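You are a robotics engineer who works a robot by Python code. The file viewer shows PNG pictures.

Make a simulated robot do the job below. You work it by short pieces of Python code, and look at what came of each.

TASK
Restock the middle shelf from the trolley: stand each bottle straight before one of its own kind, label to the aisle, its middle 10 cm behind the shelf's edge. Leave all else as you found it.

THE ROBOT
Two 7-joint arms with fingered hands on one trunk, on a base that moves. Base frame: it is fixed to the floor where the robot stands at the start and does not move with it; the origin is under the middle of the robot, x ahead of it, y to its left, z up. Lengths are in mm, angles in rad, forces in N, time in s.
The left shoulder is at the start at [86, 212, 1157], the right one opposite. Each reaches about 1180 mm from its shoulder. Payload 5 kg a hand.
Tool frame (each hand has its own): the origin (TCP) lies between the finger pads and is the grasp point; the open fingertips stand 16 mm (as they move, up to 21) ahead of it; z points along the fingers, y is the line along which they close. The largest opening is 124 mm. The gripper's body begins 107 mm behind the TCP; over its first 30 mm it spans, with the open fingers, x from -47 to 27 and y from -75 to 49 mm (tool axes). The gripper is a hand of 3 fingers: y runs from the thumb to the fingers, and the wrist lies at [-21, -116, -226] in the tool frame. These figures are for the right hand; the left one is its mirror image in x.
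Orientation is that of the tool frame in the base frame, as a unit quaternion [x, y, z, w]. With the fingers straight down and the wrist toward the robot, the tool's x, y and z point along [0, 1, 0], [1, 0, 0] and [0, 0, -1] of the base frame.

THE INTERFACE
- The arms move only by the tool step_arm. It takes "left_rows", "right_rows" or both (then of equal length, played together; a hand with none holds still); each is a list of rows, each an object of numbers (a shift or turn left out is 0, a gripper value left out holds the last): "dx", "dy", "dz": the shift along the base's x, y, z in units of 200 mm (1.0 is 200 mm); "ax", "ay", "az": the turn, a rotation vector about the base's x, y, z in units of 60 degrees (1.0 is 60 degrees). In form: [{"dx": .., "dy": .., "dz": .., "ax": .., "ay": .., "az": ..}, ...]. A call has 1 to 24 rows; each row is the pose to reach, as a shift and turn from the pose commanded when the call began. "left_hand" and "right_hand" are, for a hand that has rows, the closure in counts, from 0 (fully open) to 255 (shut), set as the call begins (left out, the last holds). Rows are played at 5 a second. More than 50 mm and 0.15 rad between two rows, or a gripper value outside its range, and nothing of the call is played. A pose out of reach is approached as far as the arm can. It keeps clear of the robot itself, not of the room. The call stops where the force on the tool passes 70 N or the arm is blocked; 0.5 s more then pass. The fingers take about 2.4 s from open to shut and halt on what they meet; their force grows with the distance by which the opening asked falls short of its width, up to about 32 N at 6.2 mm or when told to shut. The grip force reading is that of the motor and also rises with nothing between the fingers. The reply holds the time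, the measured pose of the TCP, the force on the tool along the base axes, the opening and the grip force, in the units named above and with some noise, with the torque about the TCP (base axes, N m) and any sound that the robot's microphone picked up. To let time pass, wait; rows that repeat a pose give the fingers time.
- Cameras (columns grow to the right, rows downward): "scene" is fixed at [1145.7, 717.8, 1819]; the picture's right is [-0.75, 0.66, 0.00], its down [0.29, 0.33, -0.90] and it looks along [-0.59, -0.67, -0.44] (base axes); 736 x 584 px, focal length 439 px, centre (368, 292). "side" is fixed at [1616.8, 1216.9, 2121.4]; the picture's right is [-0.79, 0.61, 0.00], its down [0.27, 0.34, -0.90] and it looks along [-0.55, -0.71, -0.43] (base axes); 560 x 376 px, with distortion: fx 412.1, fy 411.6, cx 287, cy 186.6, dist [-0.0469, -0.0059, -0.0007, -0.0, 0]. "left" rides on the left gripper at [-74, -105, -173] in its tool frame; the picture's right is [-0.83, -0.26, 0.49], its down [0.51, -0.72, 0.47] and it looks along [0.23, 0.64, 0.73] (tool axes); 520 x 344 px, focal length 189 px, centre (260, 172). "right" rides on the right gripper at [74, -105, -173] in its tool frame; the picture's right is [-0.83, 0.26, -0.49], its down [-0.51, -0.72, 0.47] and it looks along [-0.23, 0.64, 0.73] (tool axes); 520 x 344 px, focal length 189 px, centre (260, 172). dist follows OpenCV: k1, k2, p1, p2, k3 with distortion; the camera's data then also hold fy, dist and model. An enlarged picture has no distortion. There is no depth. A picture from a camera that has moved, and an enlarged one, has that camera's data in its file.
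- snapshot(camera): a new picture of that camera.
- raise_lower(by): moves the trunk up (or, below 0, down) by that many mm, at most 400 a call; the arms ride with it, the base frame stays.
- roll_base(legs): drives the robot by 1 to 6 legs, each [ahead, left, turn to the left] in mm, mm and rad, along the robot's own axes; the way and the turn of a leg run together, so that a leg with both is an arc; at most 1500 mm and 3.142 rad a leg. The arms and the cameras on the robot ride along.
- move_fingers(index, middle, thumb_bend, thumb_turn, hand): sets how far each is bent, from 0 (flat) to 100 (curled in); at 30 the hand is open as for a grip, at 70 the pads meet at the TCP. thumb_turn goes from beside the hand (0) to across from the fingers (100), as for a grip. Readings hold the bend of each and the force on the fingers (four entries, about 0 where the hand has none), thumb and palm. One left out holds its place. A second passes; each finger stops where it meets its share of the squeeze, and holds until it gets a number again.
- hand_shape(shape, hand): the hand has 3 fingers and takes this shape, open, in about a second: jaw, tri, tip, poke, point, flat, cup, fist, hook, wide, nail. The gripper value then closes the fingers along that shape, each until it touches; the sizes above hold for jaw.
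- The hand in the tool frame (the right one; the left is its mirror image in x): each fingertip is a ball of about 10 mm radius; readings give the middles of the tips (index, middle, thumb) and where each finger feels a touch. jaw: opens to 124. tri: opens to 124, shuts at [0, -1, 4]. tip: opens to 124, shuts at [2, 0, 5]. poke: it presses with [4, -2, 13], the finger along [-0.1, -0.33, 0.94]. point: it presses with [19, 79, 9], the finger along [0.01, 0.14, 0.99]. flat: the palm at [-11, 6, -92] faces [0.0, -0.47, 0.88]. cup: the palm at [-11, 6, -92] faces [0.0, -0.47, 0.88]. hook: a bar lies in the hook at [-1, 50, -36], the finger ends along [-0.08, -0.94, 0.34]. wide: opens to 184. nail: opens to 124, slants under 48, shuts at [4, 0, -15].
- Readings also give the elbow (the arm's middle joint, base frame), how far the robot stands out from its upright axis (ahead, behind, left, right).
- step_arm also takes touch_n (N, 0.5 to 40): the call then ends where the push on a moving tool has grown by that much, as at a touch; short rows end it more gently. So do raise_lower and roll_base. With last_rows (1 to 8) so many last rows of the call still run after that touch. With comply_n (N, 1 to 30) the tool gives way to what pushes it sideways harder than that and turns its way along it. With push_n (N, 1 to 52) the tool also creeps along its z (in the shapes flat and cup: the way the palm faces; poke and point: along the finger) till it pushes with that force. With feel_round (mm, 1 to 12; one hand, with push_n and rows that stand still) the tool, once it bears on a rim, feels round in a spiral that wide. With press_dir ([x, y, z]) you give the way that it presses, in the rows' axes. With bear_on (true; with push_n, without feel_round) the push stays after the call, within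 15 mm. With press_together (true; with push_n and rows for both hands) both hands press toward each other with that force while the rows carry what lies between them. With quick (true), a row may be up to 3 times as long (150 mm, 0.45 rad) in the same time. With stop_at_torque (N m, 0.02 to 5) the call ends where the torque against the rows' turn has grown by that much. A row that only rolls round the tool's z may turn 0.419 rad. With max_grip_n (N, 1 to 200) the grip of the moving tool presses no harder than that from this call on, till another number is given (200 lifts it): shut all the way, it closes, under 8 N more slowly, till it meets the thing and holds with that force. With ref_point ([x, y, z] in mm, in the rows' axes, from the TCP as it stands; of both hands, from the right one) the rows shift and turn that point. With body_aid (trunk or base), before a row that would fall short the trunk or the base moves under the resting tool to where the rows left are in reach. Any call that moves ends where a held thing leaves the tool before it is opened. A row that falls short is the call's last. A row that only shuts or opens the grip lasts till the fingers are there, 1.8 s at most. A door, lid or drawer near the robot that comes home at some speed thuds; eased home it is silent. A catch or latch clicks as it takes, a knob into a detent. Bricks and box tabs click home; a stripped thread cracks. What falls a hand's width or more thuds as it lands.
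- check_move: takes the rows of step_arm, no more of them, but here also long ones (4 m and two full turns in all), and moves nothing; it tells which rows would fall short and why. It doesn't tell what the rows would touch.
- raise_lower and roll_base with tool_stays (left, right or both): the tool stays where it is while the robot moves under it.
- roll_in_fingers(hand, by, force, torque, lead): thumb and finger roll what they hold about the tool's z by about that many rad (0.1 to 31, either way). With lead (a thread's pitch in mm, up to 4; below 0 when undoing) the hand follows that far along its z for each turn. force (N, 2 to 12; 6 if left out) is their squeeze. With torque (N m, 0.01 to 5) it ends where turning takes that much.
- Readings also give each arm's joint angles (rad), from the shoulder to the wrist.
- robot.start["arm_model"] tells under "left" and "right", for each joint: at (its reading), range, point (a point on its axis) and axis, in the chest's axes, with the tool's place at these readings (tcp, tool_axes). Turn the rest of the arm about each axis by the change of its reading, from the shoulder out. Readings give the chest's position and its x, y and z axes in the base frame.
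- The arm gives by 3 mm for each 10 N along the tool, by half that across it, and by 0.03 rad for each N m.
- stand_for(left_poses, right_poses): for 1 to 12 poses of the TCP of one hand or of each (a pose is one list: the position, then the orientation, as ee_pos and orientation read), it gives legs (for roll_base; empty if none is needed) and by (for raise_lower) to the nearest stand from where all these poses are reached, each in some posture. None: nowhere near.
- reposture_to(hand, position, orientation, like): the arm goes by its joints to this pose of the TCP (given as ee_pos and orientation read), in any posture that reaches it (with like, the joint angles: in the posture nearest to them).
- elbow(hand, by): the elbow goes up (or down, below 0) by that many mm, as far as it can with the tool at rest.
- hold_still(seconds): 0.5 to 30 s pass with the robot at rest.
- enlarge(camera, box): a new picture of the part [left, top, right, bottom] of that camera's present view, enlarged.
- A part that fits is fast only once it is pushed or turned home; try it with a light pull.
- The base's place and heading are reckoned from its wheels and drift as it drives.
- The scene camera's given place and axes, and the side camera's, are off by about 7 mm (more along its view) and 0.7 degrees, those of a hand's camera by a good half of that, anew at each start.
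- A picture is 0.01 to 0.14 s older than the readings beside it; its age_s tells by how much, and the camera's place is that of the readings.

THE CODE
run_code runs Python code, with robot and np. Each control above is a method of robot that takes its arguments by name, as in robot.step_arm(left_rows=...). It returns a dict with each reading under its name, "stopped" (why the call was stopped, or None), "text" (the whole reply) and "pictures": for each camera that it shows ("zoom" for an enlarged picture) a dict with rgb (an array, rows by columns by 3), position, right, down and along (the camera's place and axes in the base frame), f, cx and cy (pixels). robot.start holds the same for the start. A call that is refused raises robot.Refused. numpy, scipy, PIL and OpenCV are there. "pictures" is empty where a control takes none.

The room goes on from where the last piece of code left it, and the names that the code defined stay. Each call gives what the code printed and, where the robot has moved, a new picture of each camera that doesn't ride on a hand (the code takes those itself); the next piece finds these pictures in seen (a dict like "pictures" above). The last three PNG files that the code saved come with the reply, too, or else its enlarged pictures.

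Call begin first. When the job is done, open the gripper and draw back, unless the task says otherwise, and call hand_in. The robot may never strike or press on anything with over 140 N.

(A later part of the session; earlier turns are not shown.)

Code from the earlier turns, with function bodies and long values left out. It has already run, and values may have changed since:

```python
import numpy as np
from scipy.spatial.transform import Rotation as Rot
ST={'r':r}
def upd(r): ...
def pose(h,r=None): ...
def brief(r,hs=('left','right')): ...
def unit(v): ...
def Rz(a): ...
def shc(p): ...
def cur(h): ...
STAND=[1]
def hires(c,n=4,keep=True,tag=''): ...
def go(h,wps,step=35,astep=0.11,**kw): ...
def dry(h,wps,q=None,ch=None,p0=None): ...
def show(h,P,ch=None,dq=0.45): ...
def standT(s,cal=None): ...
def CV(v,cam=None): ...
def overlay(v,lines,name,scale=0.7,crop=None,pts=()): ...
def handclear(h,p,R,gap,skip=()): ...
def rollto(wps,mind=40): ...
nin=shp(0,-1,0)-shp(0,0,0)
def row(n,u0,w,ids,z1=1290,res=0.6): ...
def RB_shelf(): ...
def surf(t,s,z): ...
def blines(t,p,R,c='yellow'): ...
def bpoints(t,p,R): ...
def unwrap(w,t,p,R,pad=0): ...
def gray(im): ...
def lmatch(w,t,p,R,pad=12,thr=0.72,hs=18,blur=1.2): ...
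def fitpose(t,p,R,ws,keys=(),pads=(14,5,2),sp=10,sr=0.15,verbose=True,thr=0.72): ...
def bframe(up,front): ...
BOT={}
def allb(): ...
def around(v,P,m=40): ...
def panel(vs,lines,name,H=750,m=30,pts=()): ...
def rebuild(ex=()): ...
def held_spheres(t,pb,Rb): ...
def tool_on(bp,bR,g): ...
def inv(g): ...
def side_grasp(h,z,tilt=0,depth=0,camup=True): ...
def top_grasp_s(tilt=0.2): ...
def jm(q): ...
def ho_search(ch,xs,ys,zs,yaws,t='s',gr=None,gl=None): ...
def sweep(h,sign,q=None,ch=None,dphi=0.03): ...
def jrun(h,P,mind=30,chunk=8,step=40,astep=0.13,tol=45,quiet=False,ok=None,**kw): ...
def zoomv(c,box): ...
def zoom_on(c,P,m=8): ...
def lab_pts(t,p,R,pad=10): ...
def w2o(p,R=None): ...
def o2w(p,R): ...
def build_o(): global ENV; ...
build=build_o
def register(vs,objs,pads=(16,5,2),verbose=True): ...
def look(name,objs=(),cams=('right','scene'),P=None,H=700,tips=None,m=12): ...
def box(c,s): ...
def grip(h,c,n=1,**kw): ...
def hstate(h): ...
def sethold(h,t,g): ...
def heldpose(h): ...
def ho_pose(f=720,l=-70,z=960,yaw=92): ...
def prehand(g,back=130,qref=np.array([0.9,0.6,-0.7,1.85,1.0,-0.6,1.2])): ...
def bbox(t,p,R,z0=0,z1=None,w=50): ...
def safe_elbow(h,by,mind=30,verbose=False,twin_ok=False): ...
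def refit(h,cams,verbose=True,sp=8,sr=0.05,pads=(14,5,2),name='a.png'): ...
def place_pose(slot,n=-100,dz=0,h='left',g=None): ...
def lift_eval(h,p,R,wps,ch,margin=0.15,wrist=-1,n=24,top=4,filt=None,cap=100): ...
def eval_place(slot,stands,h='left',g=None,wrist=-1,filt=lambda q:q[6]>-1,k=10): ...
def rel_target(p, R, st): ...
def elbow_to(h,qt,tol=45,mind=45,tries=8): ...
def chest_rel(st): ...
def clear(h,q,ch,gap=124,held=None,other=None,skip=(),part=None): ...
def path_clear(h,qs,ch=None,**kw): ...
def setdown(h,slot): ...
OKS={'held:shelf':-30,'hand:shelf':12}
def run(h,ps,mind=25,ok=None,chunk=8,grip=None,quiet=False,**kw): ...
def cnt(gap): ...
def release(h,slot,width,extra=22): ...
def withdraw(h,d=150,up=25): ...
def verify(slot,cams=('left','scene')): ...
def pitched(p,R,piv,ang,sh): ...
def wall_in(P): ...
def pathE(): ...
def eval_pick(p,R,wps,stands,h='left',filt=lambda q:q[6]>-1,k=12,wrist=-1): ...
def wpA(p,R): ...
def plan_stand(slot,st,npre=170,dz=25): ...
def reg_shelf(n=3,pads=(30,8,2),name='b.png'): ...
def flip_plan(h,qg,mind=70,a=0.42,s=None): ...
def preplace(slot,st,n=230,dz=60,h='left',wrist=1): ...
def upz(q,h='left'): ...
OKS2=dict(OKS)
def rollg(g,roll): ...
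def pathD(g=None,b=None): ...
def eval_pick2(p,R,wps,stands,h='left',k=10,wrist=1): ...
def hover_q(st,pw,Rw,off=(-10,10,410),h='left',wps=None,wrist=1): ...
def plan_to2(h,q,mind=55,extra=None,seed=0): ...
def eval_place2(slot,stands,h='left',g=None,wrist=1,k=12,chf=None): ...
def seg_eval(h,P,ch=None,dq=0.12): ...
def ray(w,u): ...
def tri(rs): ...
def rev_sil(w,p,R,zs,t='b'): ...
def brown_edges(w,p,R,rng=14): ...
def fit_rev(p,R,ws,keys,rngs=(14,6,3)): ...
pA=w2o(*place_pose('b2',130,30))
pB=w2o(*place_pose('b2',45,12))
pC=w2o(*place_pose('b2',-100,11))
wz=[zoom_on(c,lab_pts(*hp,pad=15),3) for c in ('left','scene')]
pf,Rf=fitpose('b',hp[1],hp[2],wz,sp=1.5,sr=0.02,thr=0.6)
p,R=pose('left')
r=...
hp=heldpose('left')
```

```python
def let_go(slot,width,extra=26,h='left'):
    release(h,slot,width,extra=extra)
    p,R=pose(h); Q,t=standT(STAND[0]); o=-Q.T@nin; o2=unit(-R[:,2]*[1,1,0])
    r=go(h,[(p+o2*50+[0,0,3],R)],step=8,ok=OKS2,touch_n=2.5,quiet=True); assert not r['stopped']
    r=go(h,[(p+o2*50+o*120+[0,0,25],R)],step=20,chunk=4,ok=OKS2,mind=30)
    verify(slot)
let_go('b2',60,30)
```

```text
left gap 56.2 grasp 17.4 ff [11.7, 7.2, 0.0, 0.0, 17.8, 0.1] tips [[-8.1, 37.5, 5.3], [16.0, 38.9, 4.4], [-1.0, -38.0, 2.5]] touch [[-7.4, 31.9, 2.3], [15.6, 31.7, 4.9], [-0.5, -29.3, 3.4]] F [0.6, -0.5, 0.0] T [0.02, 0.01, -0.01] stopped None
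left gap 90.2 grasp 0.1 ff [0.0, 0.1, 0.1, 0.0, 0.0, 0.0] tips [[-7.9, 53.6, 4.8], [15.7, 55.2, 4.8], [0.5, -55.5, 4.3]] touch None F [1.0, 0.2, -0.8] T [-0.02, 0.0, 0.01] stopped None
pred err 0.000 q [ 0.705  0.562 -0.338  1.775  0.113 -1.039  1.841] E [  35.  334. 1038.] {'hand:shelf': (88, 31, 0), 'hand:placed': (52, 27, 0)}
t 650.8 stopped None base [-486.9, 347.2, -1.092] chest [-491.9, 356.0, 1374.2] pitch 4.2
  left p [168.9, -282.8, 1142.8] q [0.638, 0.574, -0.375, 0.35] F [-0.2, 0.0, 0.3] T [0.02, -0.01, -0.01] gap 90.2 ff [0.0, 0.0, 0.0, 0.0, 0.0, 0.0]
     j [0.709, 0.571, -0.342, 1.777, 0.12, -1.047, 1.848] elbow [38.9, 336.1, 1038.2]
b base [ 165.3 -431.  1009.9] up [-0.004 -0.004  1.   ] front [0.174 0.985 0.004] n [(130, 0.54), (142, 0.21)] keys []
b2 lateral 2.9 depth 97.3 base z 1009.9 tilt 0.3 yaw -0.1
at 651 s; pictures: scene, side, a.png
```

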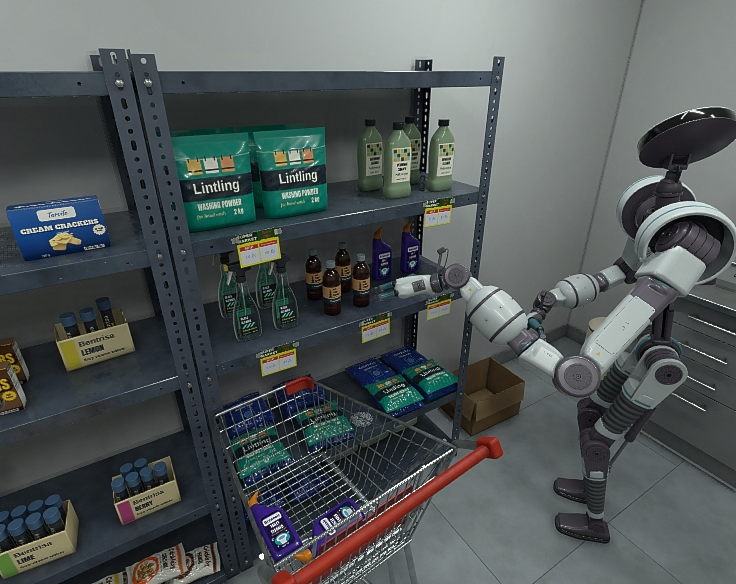

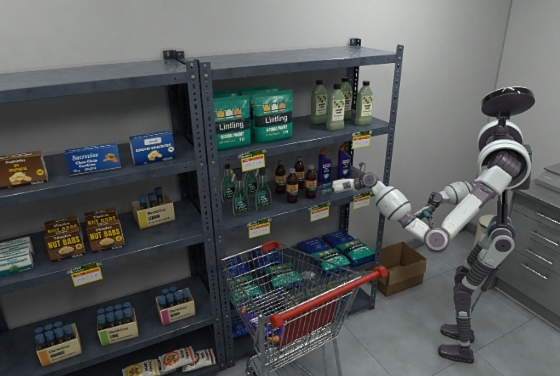

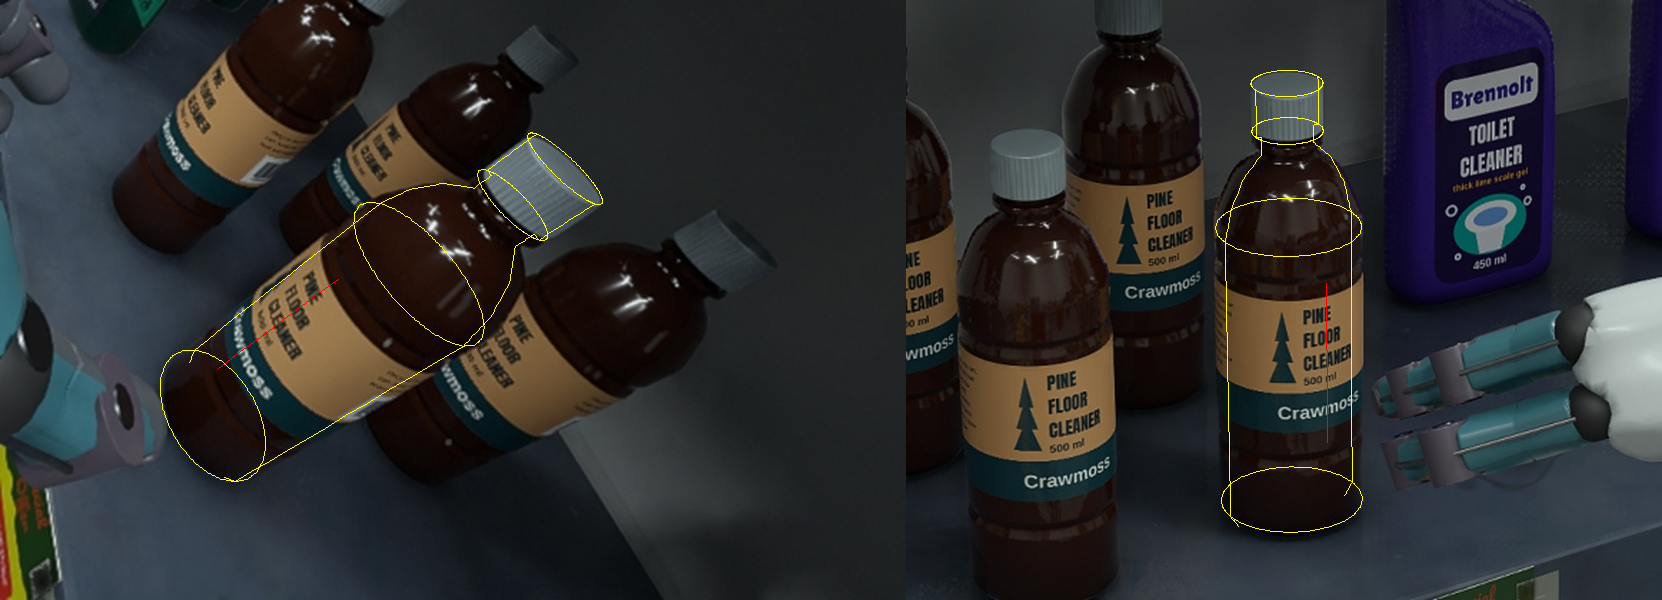

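```python
p,R=pose('left'); Q,t=standT(STAND[0]); o=-Q.T@nin
r=go('left',[(p+o*160+[0,0,60],R)],step=30,chunk=4,mind=40)
rebuild(ex=('C',))
gP=side_grasp('left',82,0.25,1)
pw,Rw=tool_on(*BOT['C'][1:],gP); pg,Rg=w2o(pw,Rw)
for gap in (95,105): print(handclear('left',pg,Rg,gap))
wpC=[(pg+[-10,0,40],Rg),(pg+[-10,-20,280],Rg)]
eval_pick2(pg,Rg,wpC,[(x,y,th) for x in (-120,-60,0,60) for y in (220,290,360) for th in (-1.5,-1.7,-1.9)])
```

```text
pred err 0.000 q [ 0.476  0.85  -0.102  2.068  0.364 -1.101  1.862] E [  83.  483. 1080.] {'hand:placed': (148, 22, 0)}
t 653.1 stopped None base [-486.9, 347.2, -1.092] chest [-492.4, 355.9, 1373.3] pitch 4.1
  left p [200.3, -128.0, 1200.7] q [0.638, 0.574, -0.375, 0.35] F [-0.3, -0.4, 0.2] T [0.0, -0.02, 0.02] gap 90.2 ff [0.0, 0.1, 0.0, 0.1, 0.0, 0.0]
     j [0.476, 0.841, -0.105, 2.065, 0.354, -1.101, 1.859] elbow [82.2, 482.5, 1079.1]
7.846383270201262
7.6446302438602345
(-120, 220, -1.9) 312 94 100 0.61 [ 0.001  1.336 -1.159  1.03  -0.961  0.966 -0.624] [-0.044  1.953 -1.257  1.615 -0.677  0.903 -0.687] [ 512.    4. 1226.]
(-60, 220, -1.7) 258 86 118 0.71 [ 0.118  1.252 -0.897  1.183 -1.463  1.19  -0.341] [ 0.057  1.859 -0.907  1.733 -1.108  1.144 -0.281] [ 588.  112. 1193.]
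(-60, 220, -1.9) 265 103 123 0.52 [-0.296  1.329 -0.744  1.217 -1.192  0.972 -0.411] [-0.347  2.049 -1.07   1.766 -0.514  0.75  -0.719] [ 583.   30. 1235.]
(-60, 290, -1.7) 252 150 104 0.57 [ 0.483  1.204 -1.247  1.042 -1.371  1.228 -0.379] [ 0.59   1.677 -1.146  1.611 -1.286  1.434 -0.19 ] [ 569.  123. 1181.]
(-60, 290, -1.9) 258 172 111 0.47 [-0.251  1.211 -0.497  1.096 -1.403  1.203 -0.385] [-0.443  2.048 -0.896  1.658 -0.495  0.862 -0.675] [ 569.  113. 1188.]
(-60, 360, -1.9) 259 230 100 0.75 [ 0.325  1.244 -1.203  0.93  -1.148  1.174 -0.465] [ 0.353  1.793 -1.153  1.525 -1.029  1.26  -0.313] [ 541.   99. 1190.]
(0, 220, -1.5) 197 90 107 0.45 [ 0.823  1.159 -1.639  1.267 -1.455  1.18  -0.203] [ 1.09   1.546 -1.505  1.799 -1.45   1.556 -0.015] [ 644.  120. 1192.]
(0, 220, -1.7) 199 120 120 0.65 [ 0.146  1.271 -0.96   1.333 -1.493  1.148 -0.193] [ 0.143  1.842 -0.929  1.864 -1.189  1.151 -0.121] [ 650.  108. 1200.]
(0, 220, -1.9) 205 122 141 0.52 [-0.225  1.362 -0.841  1.368 -1.243  0.907 -0.257] [-0.22   2.046 -1.072  1.901 -0.713  0.73  -0.479] [ 642.   18. 1245.]
(0, 290, -1.5) 192 159 128 0.45 [ 1.14   1.019 -2.066  1.117 -1.204  1.128 -0.282] [ 1.614  1.406 -2.018  1.664 -1.376  1.557 -0.029] [ 617.  103. 1202.]
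at 653 s; pictures: scene, side
```

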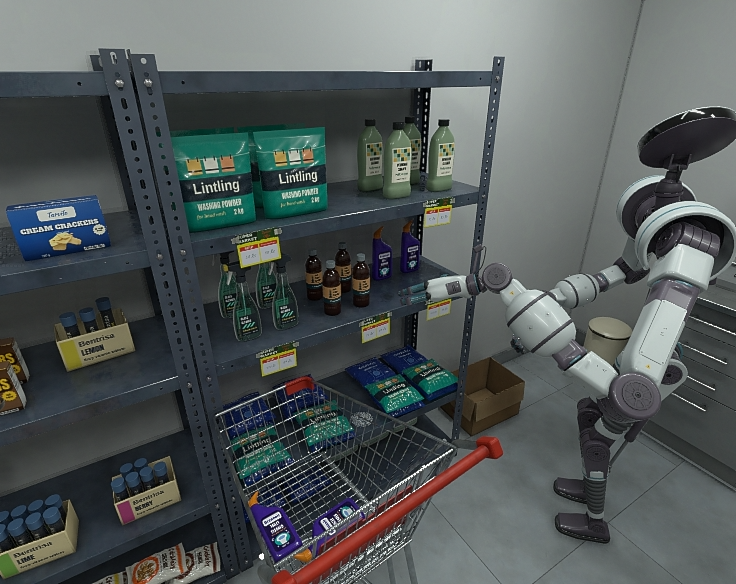

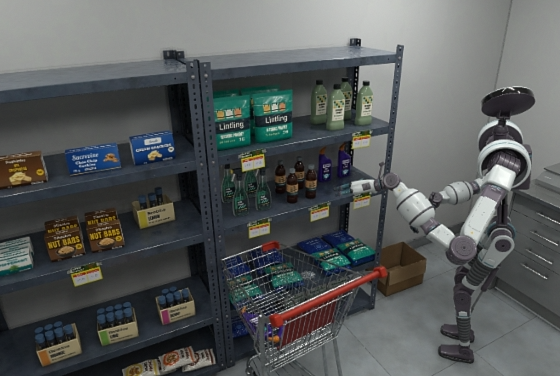

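```python
stC=(-40,280,-1.7)
b=ST['r']['robot x, y, heading']
r=rollto([(-430,540,b[2])]); build()
qhov=hover_q(stC,pw,Rw,off=(-20,-110,420),wps=[w2o(pw+[-10,-20,280],Rw)])
q0=cur('left'); A=q0.copy(); A[5]=0.6
print(seg_eval('left',[q0,A]))
r=jrun('left',[q0,A],mind=60,chunk=16)
b=ST['r']['robot x, y, heading']
r=rollto([(b[0],b[1],-1.7)]); build()
show('left',[cur('left'),qhov],dq=0.3)
```

```text
{'left': (231, 'hand:trolley', 19, [-430.0, 540.0, -1.09]), 'right': (159, 'furn', 7, [-481.73, 364.73, -1.09]), 'body': (378, [-481.73, 364.73, -1.09])}
stand 26 [-433.6, 543.2, -1.099]
(np.float64(108.34058528679512), np.float64(0.6208033252874947), array([ 0.434,  1.224, -1.213,  1.134, -1.399,  1.201, -0.314]), array([ 0.527,  1.702, -1.115,  1.689, -1.281,  1.386, -0.145]))
e 0.000 [ 0.726  1.677 -0.931  1.653 -1.275  1.762 -0.06 ] {'hand:shelf': (143, 14, 12), 'trolley': (123, 7, 0), 'hand:trolley': (39, 27, 0), 'hand:bottles': (102, 23, 0)}
(np.float64(233.751889179807), 1)
  14/14 elbow 15->15 (None) dq 0.08
t 659.5 stopped None base [-433.6, 543.2, -1.099] chest [-433.6, 548.6, 1374.6] pitch 4.2
  left p [26.5, 178.0, 1475.1] q [0.528, -0.179, -0.585, 0.589] F [-0.6, -0.6, 0.0] T [0.01, 0.03, 0.0] gap 90.2 ff [0.1, 0.0, 0.0, 0.0, 0.1, 0.0]
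     j [0.485, 0.874, -0.136, 2.065, 0.431, 0.614, 1.789] elbow [147.5, 677.6, 1089.3]
{'left': (188, 'hand:shelf', 32, [-433.6, 543.2, -1.7]), 'right': (129, 'furn', 7, [-433.6, 543.2, -1.54]), 'body': (490, [-433.6, 543.2, -1.15])}
stand 27 [-432.9, 543.1, -1.69]
[ 0.521  0.988 -0.25   2.004  0.187  0.78   1.527] E [ 154.  328. 1130.] W [ -76.  -24. 1272.] p [-294.  -15. 1401.] 192
[ 0.555  1.103 -0.363  1.946 -0.056  0.943  1.262] E [ 181.  335. 1174.] W [ -48.  -35. 1257.] p [-297.  -18. 1307.] 184
[ 0.589  1.218 -0.477  1.887 -0.3    1.107  0.998] E [ 205.  346. 1220.] W [ -10.  -41. 1244.] p [-260.  -19. 1208.] 187
[ 0.624  1.333 -0.59   1.829 -0.544  1.271  0.733] E [ 224.  362. 1266.] W [  40.  -40. 1234.] p [-183.  -12. 1116.] 204
[ 0.658  1.447 -0.704  1.77  -0.788  1.434  0.469] E [ 238.  383. 1312.] W [ 100.  -29. 1231.] p [ -71.   10. 1046.] 233
[ 0.692  1.562 -0.817  1.712 -1.031  1.598  0.204] E [ 248.  409. 1357.] W [ 167.   -8. 1234.] p [  66.   54. 1009.] 253
[ 0.726  1.677 -0.931  1.653 -1.275  1.762 -0.06 ] E [ 252.  439. 1401.] W [ 239.   25. 1246.] p [ 210.  122. 1012.] 197
at 661 s; pictures: scene, side
```

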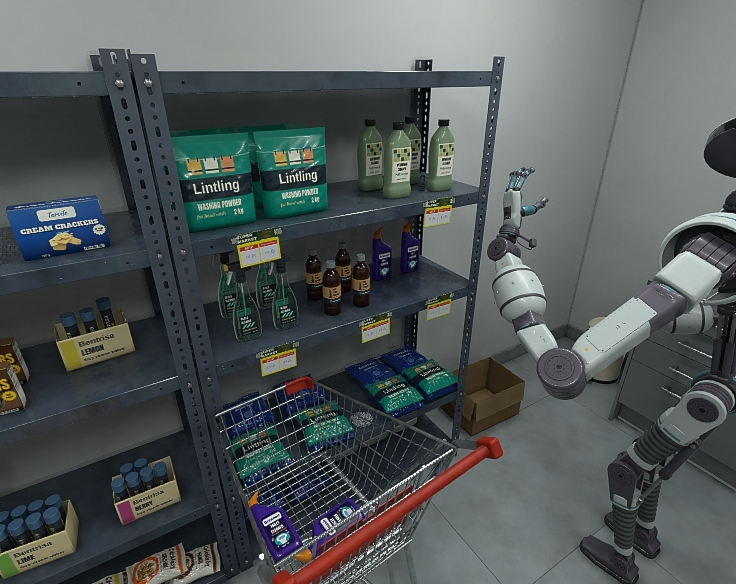

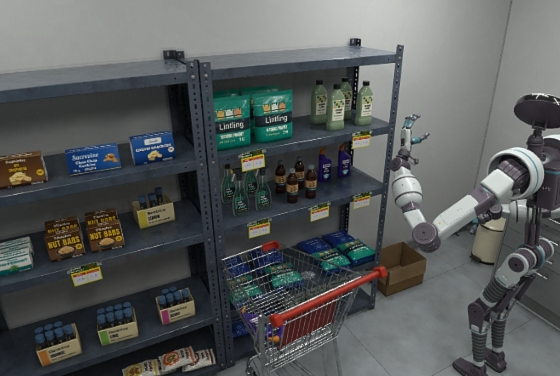

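```python
r=jrun('left',[cur('left'),qhov],mind=50,chunk=7)
r=grip('left',cnt(104),n=3)
b=ST['r']['robot x, y, heading']
r=rollto([(-300,320,b[2]),(-40,280,b[2])]); build(); brief(r,('left',))
v=hires('left',3,keep=False); register([v],list(BOT.values()),pads=(30,8,2))
overlay(CV(v),[l for o in list(BOT.values()) for l in blines(*o)],'b.png',0.8)
pg,Rg=w2o(*tool_on(*BOT['C'][1:],gP)); pre=(pg+np.array([5,-10,100]),Rg)
q1=dry('left',[pre]); q2=dry('left',[pre,(pg,Rg)])
```

```text
7/28 elbow 21->21 (None) dq 0.08
  14/28 elbow 48->12 (True) dq 0.07
  21/28 elbow 13->13 (None) dq 0.23
  28/28 elbow 25->25 (None) dq 0.33
t 669.6 stopped None base [-432.9, 543.1, -1.69] chest [-429.1, 551.0, 1374.9] pitch -1.1
  left p [210.9, 122.7, 1011.0] q [0.037, 0.991, -0.04, -0.125] F [-0.8, -0.6, 0.0] T [0.02, -0.01, 0.01] gap 90.2 ff [0.0, 0.1, 0.1, 0.0, 0.1, 0.0]
     j [0.394, 1.716, -0.665, 1.653, -1.227, 1.702, -0.079] elbow [246.0, 431.3, 1423.6]
{'left': (77, 'hand:trolley', 27, [-229.09, 309.09, -1.69]), 'right': (135, 'hand:shelf', 30, [-181.82, 301.82, -1.69]), 'body': (230, [-40.0, 280.0, -1.69])}
stand 28 [-38.6, 279.0, -1.703]
t 676.7 stopped None base [-38.6, 279.0, -1.703] chest [-34.6, 285.4, 1374.6] pitch -1.1
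  left p [600.9, -145.4, 1012.0] q [0.04, 0.991, -0.038, -0.124] F [-0.1, -0.6, -0.9] T [0.02, -0.02, 0.04] gap 103.6 ff [0.0, 0.0, 0.1, 0.0, 0.1, 0.0]
     j [0.394, 1.716, -0.665, 1.653, -1.229, 1.702, -0.077] elbow [643.7, 159.5, 1426.3]
stand 28 [-8.374  0.281 41.252] dz -1.4 shift at objects [-8.6  1.5  0. ] [(277, 0.21), (221, 0.14)]
err 0.000 q [ 0.218  1.391 -0.9    1.351 -1.426  1.304 -0.253] E [ 631.  149. 1260.] {'trolley': (143, 7, 9), 'hand:trolley': (83, 20, 9), 'hand:bottles': (124, 22, 9)}
err 0.000 q [ 0.25   1.191 -0.924  1.12  -1.517  1.279 -0.326] E [ 597.  142. 1170.] {'trolley': (81, 7, 12), 'hand:trolley': (8, 27, 12), 'hand:chassis': (133, 31, 12), 'hand:bottles': (90, 24, 12)}
at 677 s; pictures: scene, side, b.png
```

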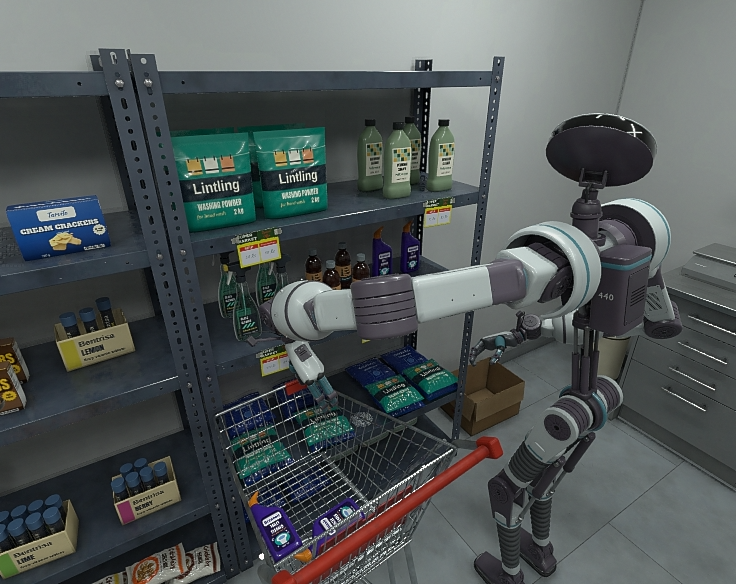

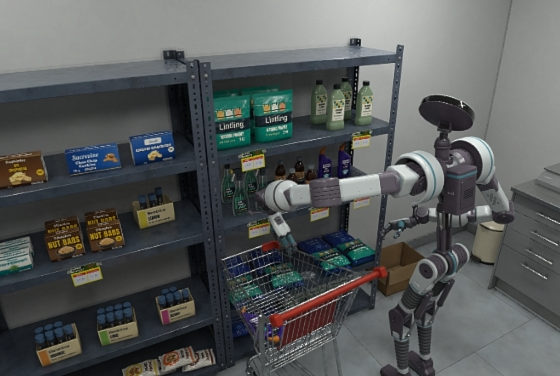

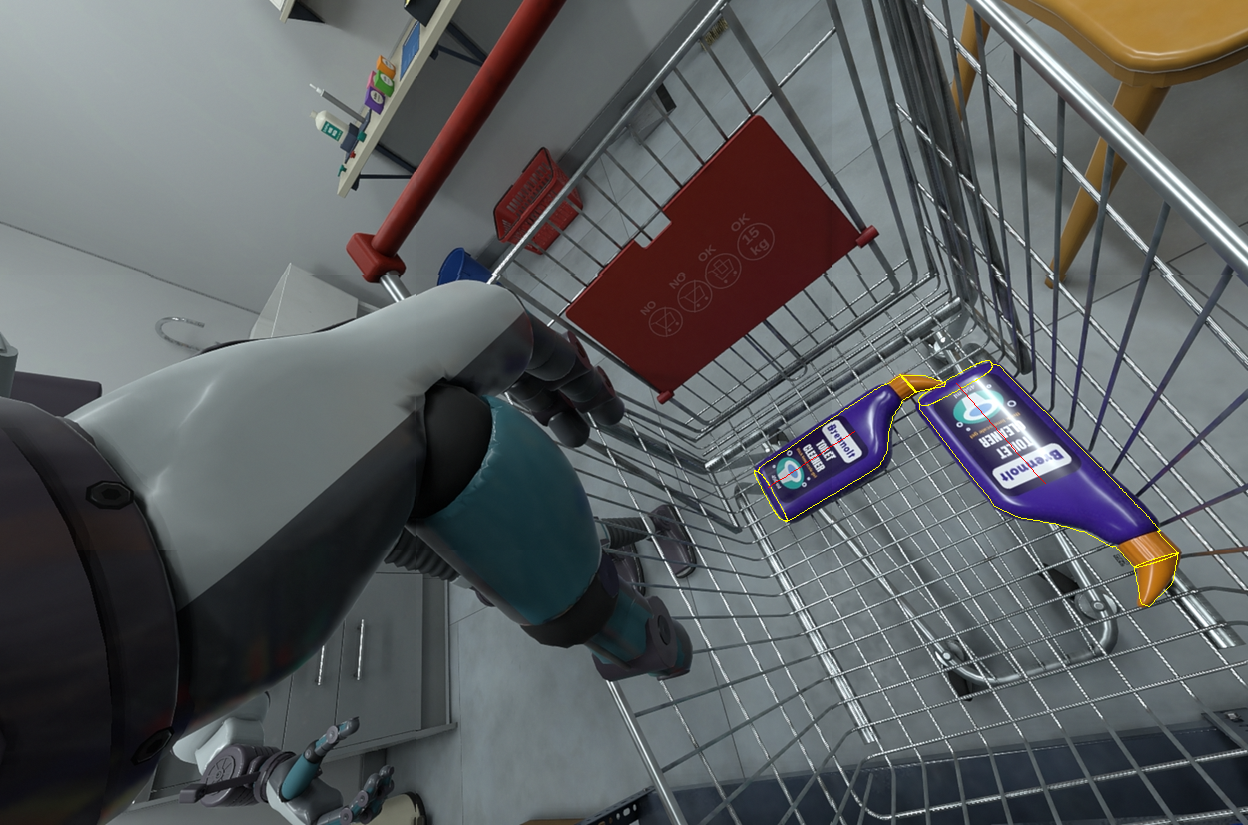

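```python
r=go('left',[pre],step=30,chunk=5,mind=35)
v=hires('left',3,keep=False); register([v],list(BOT.values()),pads=(8,2))
ws=[zoom_on(c,lab_pts(*BOT['C'],pad=15),3) for c in ('left','scene')]
pf,Rf=fitpose(*BOT['C'],ws,sp=5,sr=0.04)
print((pf+Rf[:,2]*80-BOT['C'][1]-BOT['C'][2][:,2]*80).round(1),np.degrees(Rot.from_matrix(Rf@BOT['C'][2].T).as_rotvec()))
pg,Rg=w2o(*tool_on(*BOT['C'][1:],gP))
okC={'hand:trolley':3,'hand:bottles':5}
r=go('left',[(pg-Rg[:,2]*40,Rg)],step=20,ok=okC,quiet=True,mind=40)
r=go('left',[(pg,Rg)],step=5,ok=okC,touch_n=3,mind=40)
print((Rg.T@(pose('left')[0]-pg)).round(1)); hstate('left')
ws=look('a.png',list(BOT.values()),cams=('left','scene'),P=bbox(*BOT['C'],w=90),H=700,m=3,tips=('left',))
```

```text
pred err 0.000 q [ 0.218  1.391 -0.899  1.351 -1.426  1.304 -0.253] E [ 631.  149. 1260.] {'trolley': (143, 7, 11), 'hand:trolley': (83, 20, 11), 'hand:bottles': (124, 22, 11)}
t 680.6 stopped None base [-38.6, 279.0, -1.703] chest [-36.4, 285.4, 1375.2] pitch -1.1
  left p [637.9, -45.5, 694.7] q [0.046, 0.99, -0.041, -0.123] F [0.2, 0.2, 0.2] T [-0.01, 0.0, 0.01] gap 103.8 ff [0.0, 0.0, 0.1, 0.1, 0.0, 0.1]
     j [0.202, 1.388, -0.878, 1.346, -1.435, 1.309, -0.255] elbow [628.8, 151.1, 1256.6]
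stand 28 [-9.705 -0.352 42.798] dz -2.5 shift at objects [-0.9  0.5  0. ] [(252, 0.19), (200, 0.13)]
p base [554.   -4.3 594.2] up [ 0.999 -0.044  0.002] front [0.002 0.092 0.996] n [(269, 0.14), (105, 0.14)] keys []
[ 0.9 -1.  -0.8] [-0.001 -0.021 -0.425]
pred err 0.000 q [ 0.242  1.186 -0.907  1.111 -1.526  1.286 -0.333] E [ 595.  143. 1169.] {'trolley': (79, 7, 8), 'hand:trolley': (8, 27, 8), 'hand:chassis': (133, 31, 8), 'hand:bottles': (90, 24, 7)}
t 684.6 stopped None base [-38.6, 279.0, -1.703] chest [-36.3, 285.3, 1375.1] pitch -1.1
  left p [629.3, -34.7, 594.6] q [0.045, 0.99, -0.041, -0.128] F [0.7, 0.4, -0.6] T [-0.01, 0.02, -0.04] gap 103.8 ff [0.0, 0.0, 0.0, 0.0, 0.0, 0.0]
     j [0.241, 1.183, -0.906, 1.112, -1.524, 1.286, -0.333] elbow [595.1, 141.1, 1168.3]
[2.7 0.7 0.2]
left gap 103.8 grasp 0.0 ff [0.0, 0.0, 0.0, 0.0, 0.0, 0.0] tips [[-8.0, 61.4, 5.0], [16.1, 60.8, 4.6], [0.3, -63.3, 3.3]] touch None F [0.7, 0.4, -0.6] T [-0.01, 0.02, -0.04] stopped None
at 685 s; pictures: scene, side, a.png
```

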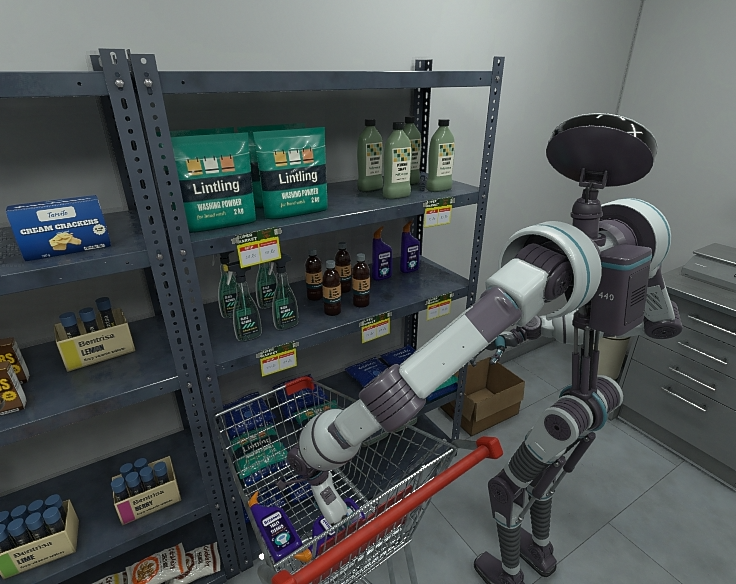

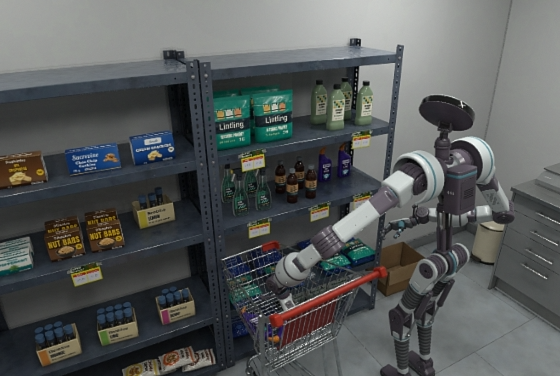

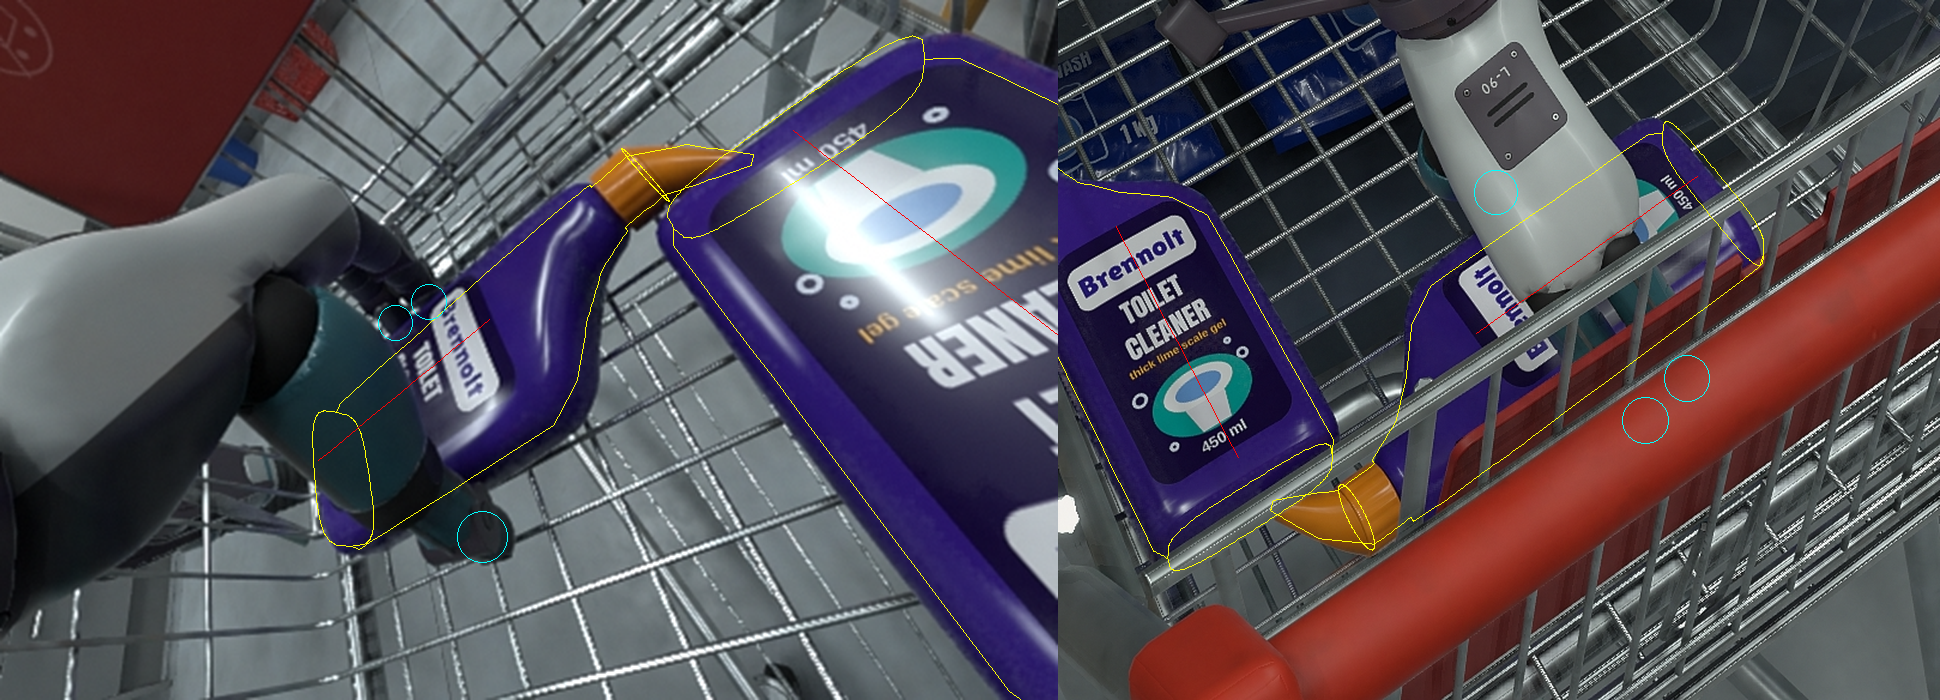

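```python
p,R=pose('left')
r=go('left',[(p+[0,0,-1.5],R)],step=1,ok=okC,touch_n=3,quiet=True,mind=40)
r=grip('left',255,n=3,max_grip_n=8); hstate('left')
r=grip('left',255,n=3,max_grip_n=32); r=grip('left',255,n=3); hstate('left')
t,p,R=BOT['C']; sethold('left','p',tool_on(*inv(o2w(*pose('left'))),(pf+[0,0,-0.5],Rf)))
p,R=pose('left'); okL={'hand:trolley':3,'hand:bottles':5,'held:trolley':-30,'held:bottles':-30}
r=go('left',[(p+[-2,5,5],R),(p+[-10,10,40],R)],step=5,ok=okL,touch_n=10,quiet=True,mind=40); assert not r['stopped']
r=upd(robot.hold_still(seconds=0.6)); print(r['left_mean force'],r['left_ft_torque']); hstate('left')
hp=heldpose('left')
ws=look('a.png',[hp,BOT['F']],cams=('left','scene'),P=bbox(*hp,w=90),H=700,m=3,tips=('left',))
```

```text
left gap 83.0 grasp 8.0 ff [4.7, 2.6, 0.0, 0.1, 7.9, 0.0] tips [[-7.5, 48.9, 5.5], [14.5, 51.4, 5.0], [0.1, -53.4, 4.5]] touch [[-8.1, 42.9, 4.9], [14.4, 43.0, 5.4], [0.4, -45.0, 4.6]] F [-1.2, 0.0, 0.0] T [0.0, 0.03, 0.03] stopped None
left gap 80.1 grasp 31.9 ff [19.0, 11.5, 0.0, 0.1, 30.1, 0.0] tips [[-8.6, 50.0, 5.9], [14.9, 50.4, 5.2], [0.0, -51.1, 4.0]] touch [[-9.2, 43.1, 4.1], [16.2, 42.9, 5.0], [0.4, -44.4, 4.2]] F [-0.5, -0.2, 0.0] T [-0.02, -0.04, 0.05] stopped None
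[0.43, 0.07, -5.21] [-0.07, 0.09, -0.01]
left gap 80.1 grasp 32.3 ff [19.2, 11.2, 0.0, 0.1, 29.9, 0.0] tips [[-8.6, 50.0, 5.9], [14.9, 50.4, 5.2], [0.0, -51.1, 4.0]] touch [[-9.0, 43.5, 4.6], [16.1, 43.0, 5.0], [-0.4, -45.3, 3.5]] F [0.9, -0.7, -5.0] T [-0.07, 0.09, -0.01] stopped None
at 692 s; pictures: scene, side, a.png
```

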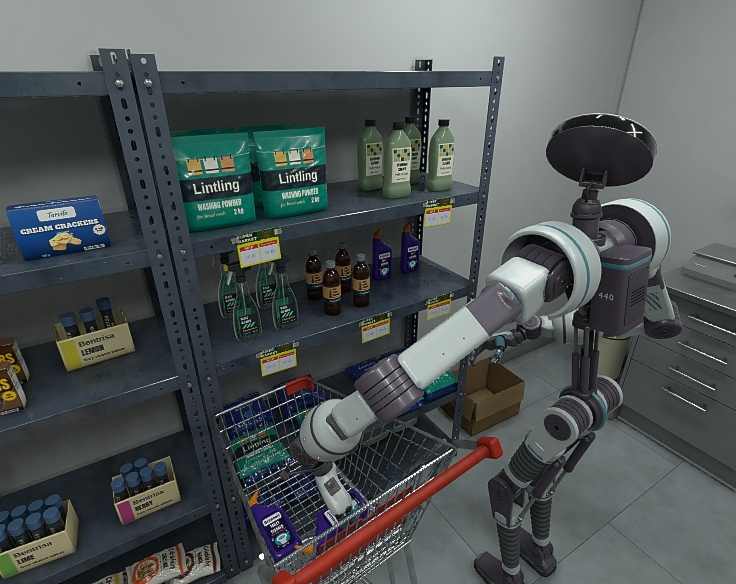

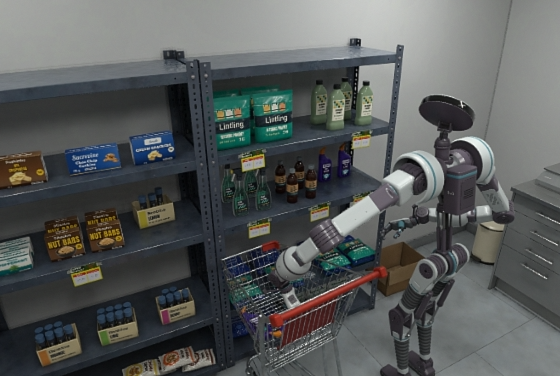

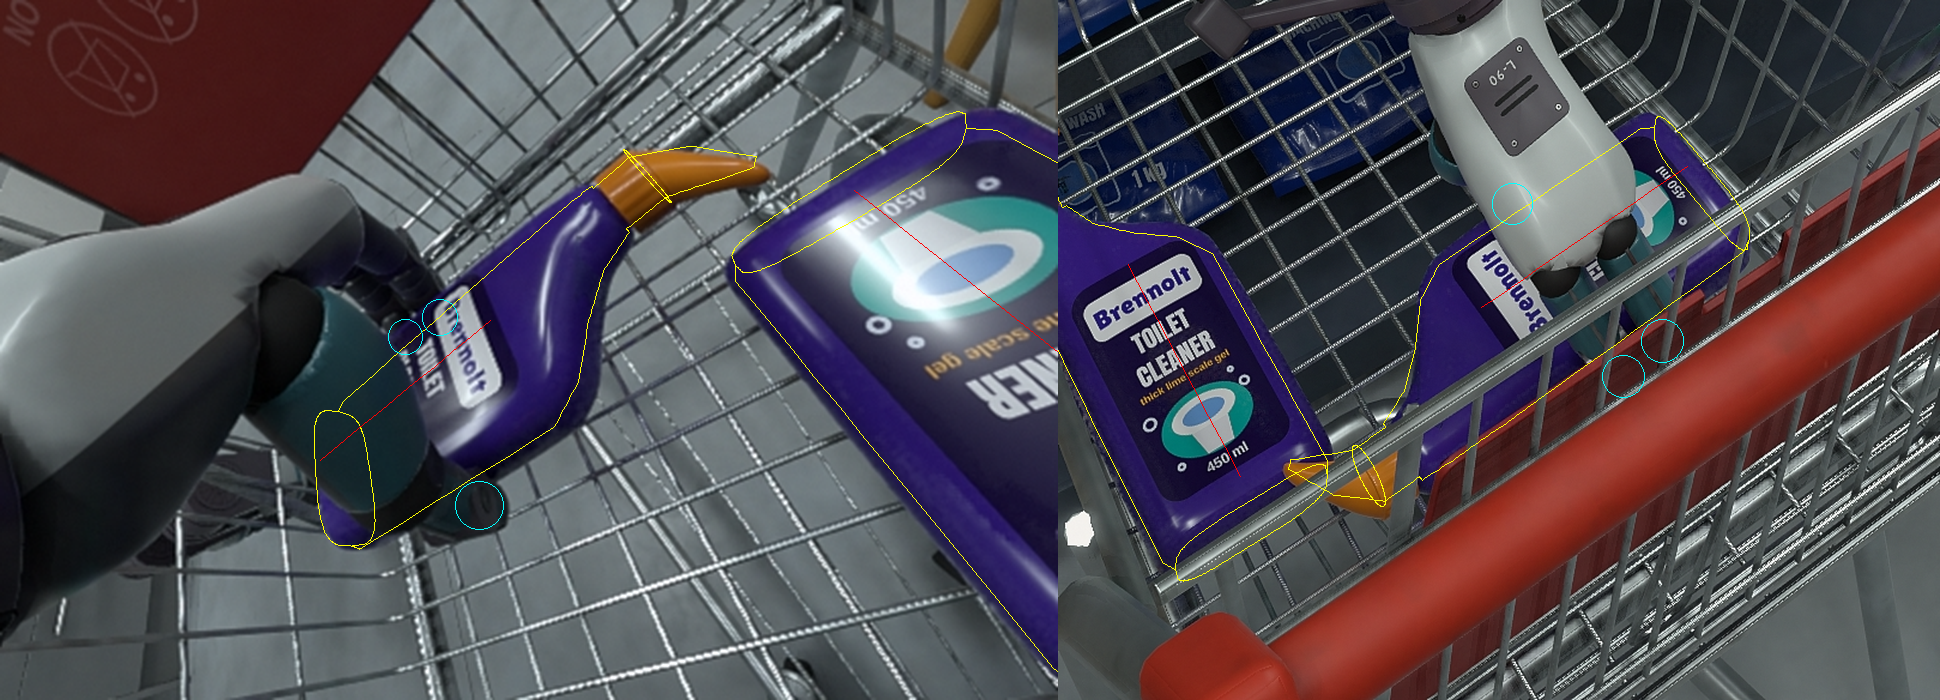

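```python
BOT.pop('C'); rebuild()
p,R=pose('left'); Rn=Rot.from_rotvec([0,-0.15,0]).as_matrix()@R
r=go('left',[(p+[0,-20,150],R),(p+[-10,-110,400],Rn)],step=30,chunk=5,ok={'held:trolley':10,'held:bottles':5}); hstate('left')
eval_place2('p1',[(x,y,th) for x in (-640,-560,-480) for y in (380,470,560) for th in (-0.9,-1.1,-1.35)],wrist=-1,k=8)
```

```text
pred err 0.000 q [ 0.308  1.801 -0.61   1.746 -1.281  1.657  0.023] E [ 637.  162. 1464.] {'hand:shelf': (140, 14, 14), 'trolley': (119, 7, 0), 'hand:trolley': (70, 27, 0), 'held:trolley': (54, 36, 0), 'held:chassis': (131, 35, 0), 'hand:bottles': (124, 22, 0), 'held:bottles': (32, 43, 0)}
t 696.3 stopped None base [-38.6, 279.0, -1.703] chest [-34.3, 289.5, 1377.3] pitch -1.0
  left p [613.3, -135.5, 1030.5] q [0.047, 0.997, -0.036, -0.048] F [-0.4, 0.3, -5.3] T [0.0, -0.01, 0.01] gap 80.2 ff [19.2, 11.1, 0.1, 0.1, 29.8, 0.0]
     j [0.276, 1.791, -0.595, 1.735, -1.29, 1.658, 0.024] elbow [636.6, 161.3, 1462.7]
  >> left_touch: [[-8.8, 42.9, 5.1], [15.6, 43.1, 5.2], [0.0, -45.3, 4.0]]
left gap 80.2 grasp 32.2 ff [19.2, 11.1, 0.1, 0.1, 29.8, 0.0] tips [[-8.6, 50.0, 5.9], [14.9, 50.4, 5.2], [0.0, -51.1, 4.0]] touch [[-8.8, 42.9, 5.1], [15.6, 43.1, 5.2], [0.0, -45.3, 4.0]] F [-0.4, 0.3, -5.3] T [0.0, -0.01, 0.01] stopped None
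p1 (-480, 560, -1.35) 432 85 153 0.52 [ 0.866  0.116 -0.242  1.149 -0.459 -0.619  2.122] [ 0.423  0.402 -0.141  1.895 -0.178 -0.876  2.007] [-147.  275. 1042.]
p1 (-560, 380, -0.9) 361 145 151 0.51 [ 0.827  0.106 -0.627  1.365 -0.188 -0.638  2.068] [ 0.543  0.55  -0.515  1.953  0.044 -0.756  2.058] [-160.  270. 1024.]
p1 (-560, 380, -1.1) 362 77 144 0.45 [ 0.664  0.113 -0.275  1.51  -0.165 -0.673  1.811] [ 0.288  0.457 -0.106  2.059  0.112 -0.798  1.803] [-203.  251.  980.]
p1 (-480, 470, -1.1) 432 142 152 0.45 [ 0.823  0.051 -0.49   1.29  -0.384 -0.68   2.138] [ 0.469  0.422 -0.393  1.971 -0.144 -0.882  2.059] [-129.  272. 1024.]
p1 (-480, 380, -0.9) 380 188 158 0.45 [ 0.977  0.224 -1.031  1.455 -0.287 -0.821  2.532] [ 0.764  0.714 -0.947  2.064 -0.194 -0.921  2.546] [ -20.  270. 1072.]
p1 (-640, 380, -0.9) 282 79 148 0.48 [ 0.85   0.077 -0.455  1.237 -0.011 -0.528  1.786] [ 0.548  0.504 -0.358  1.815  0.264 -0.668  1.783] [-240.  257. 1033.]
p1 (-560, 470, -0.9) 350 123 160 0.46 [ 1.076  0.055 -0.884  1.012 -0.266 -0.544  2.416] [ 0.833  0.565 -0.839  1.754 -0.069 -0.743  2.364] [-139.  283. 1109.]
p1 (-480, 470, -0.9) 429 200 160 0.42 [ 1.034  0.017 -0.933  1.121 -0.342 -0.673  2.477] [ 0.797  0.504 -0.88   1.86  -0.171 -0.879  2.402] [ -82.  281. 1092.]
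at 696 s; pictures: scene, side
```

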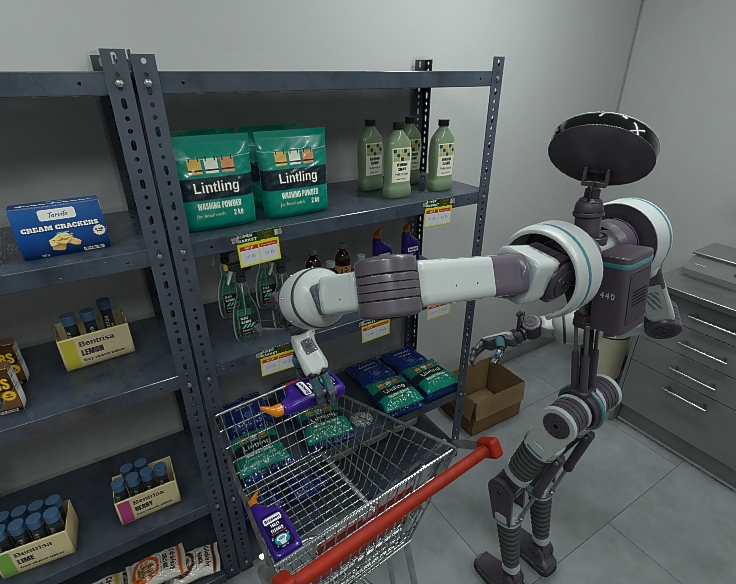

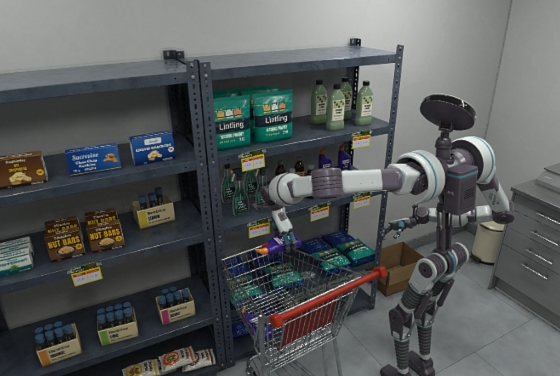

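```python
b=ST['r']['robot x, y, heading']
r=rollto([(-300,320,b[2]),(-430,530,b[2])]); build()
stP=(-560,400,-1.0); qpre=preplace('p1',stP,n=230,dz=80,wrist=-1)
q0=cur('left'); qs1=q0.copy(); qs1[6]=1.0
A=qpre.copy(); A[4]=0.0; A[6]=qpre[4]+qpre[6]; A[5]=0.55
print([np.round(seg_eval('left',s),2) for s in ([q0,qs1],[qs1,A])])
show('left',[q0,qs1,A],dq=0.35)
```

```text
{'left': (91, 'held:trolley', 35, [-133.65, 293.91, -1.7]), 'right': (121, 'hand:shelf', 30, [-157.42, 297.64, -1.7]), 'body': (265, [-62.36, 282.73, -1.7])}
stand 29 [-421.3, 531.6, -1.695]
[ 0.832  0.204 -0.607  1.376 -0.209 -0.657  2.153] -> [ 0.426  0.824 -0.364  2.141  0.123 -0.813  2.2  ] e 0.000 {'hand:shelf': (55, 31, 0), 'held:shelf': (-3, 36, 0), 'held:stock': (145, 35, 0), 'hand:placed': (108, 28, 0), 'held:placed': (124, 35, 0)} right 95
[array([111.56,   0.16]), array([124.77,   0.24])]
[ 0.278  1.789 -0.593  1.735 -1.29   1.66   0.349] E [ 252.  418. 1463.] W [ 218.   22. 1268.] p [ 241.  125. 1036.] 120
[ 0.278  1.789 -0.593  1.735 -1.29   1.66   0.675] E [ 252.  418. 1463.] W [ 218.   22. 1268.] p [ 251.  135. 1042.] 112
[ 0.278  1.789 -0.593  1.735 -1.29   1.66   1.   ] E [ 252.  418. 1463.] W [ 218.   22. 1268.] p [ 258.  147. 1050.] 125
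[ 0.315  1.548 -0.536  1.837 -0.968  1.382  1.331] E [ 256.  400. 1352.] W [ 118.    7. 1201.] p [ 16.  94. 985.] 162
[ 0.352  1.306 -0.478  1.938 -0.645  1.105  1.661] E [ 233.  377. 1244.] W [  10.    1. 1172.] p [-205.   61. 1050.] 189
[ 0.389  1.065 -0.421  2.04  -0.323  0.828  1.992] E [ 183.  352. 1147.] W [ -92.    6. 1176.] p [-342.   45. 1197.] 187
[ 0.426  0.824 -0.364  2.141  0.     0.55   2.323] E [ 110.  326. 1064.] W [-179.   22. 1206.] p [-386.   32. 1353.] 177
at 702 s; pictures: scene, side
```

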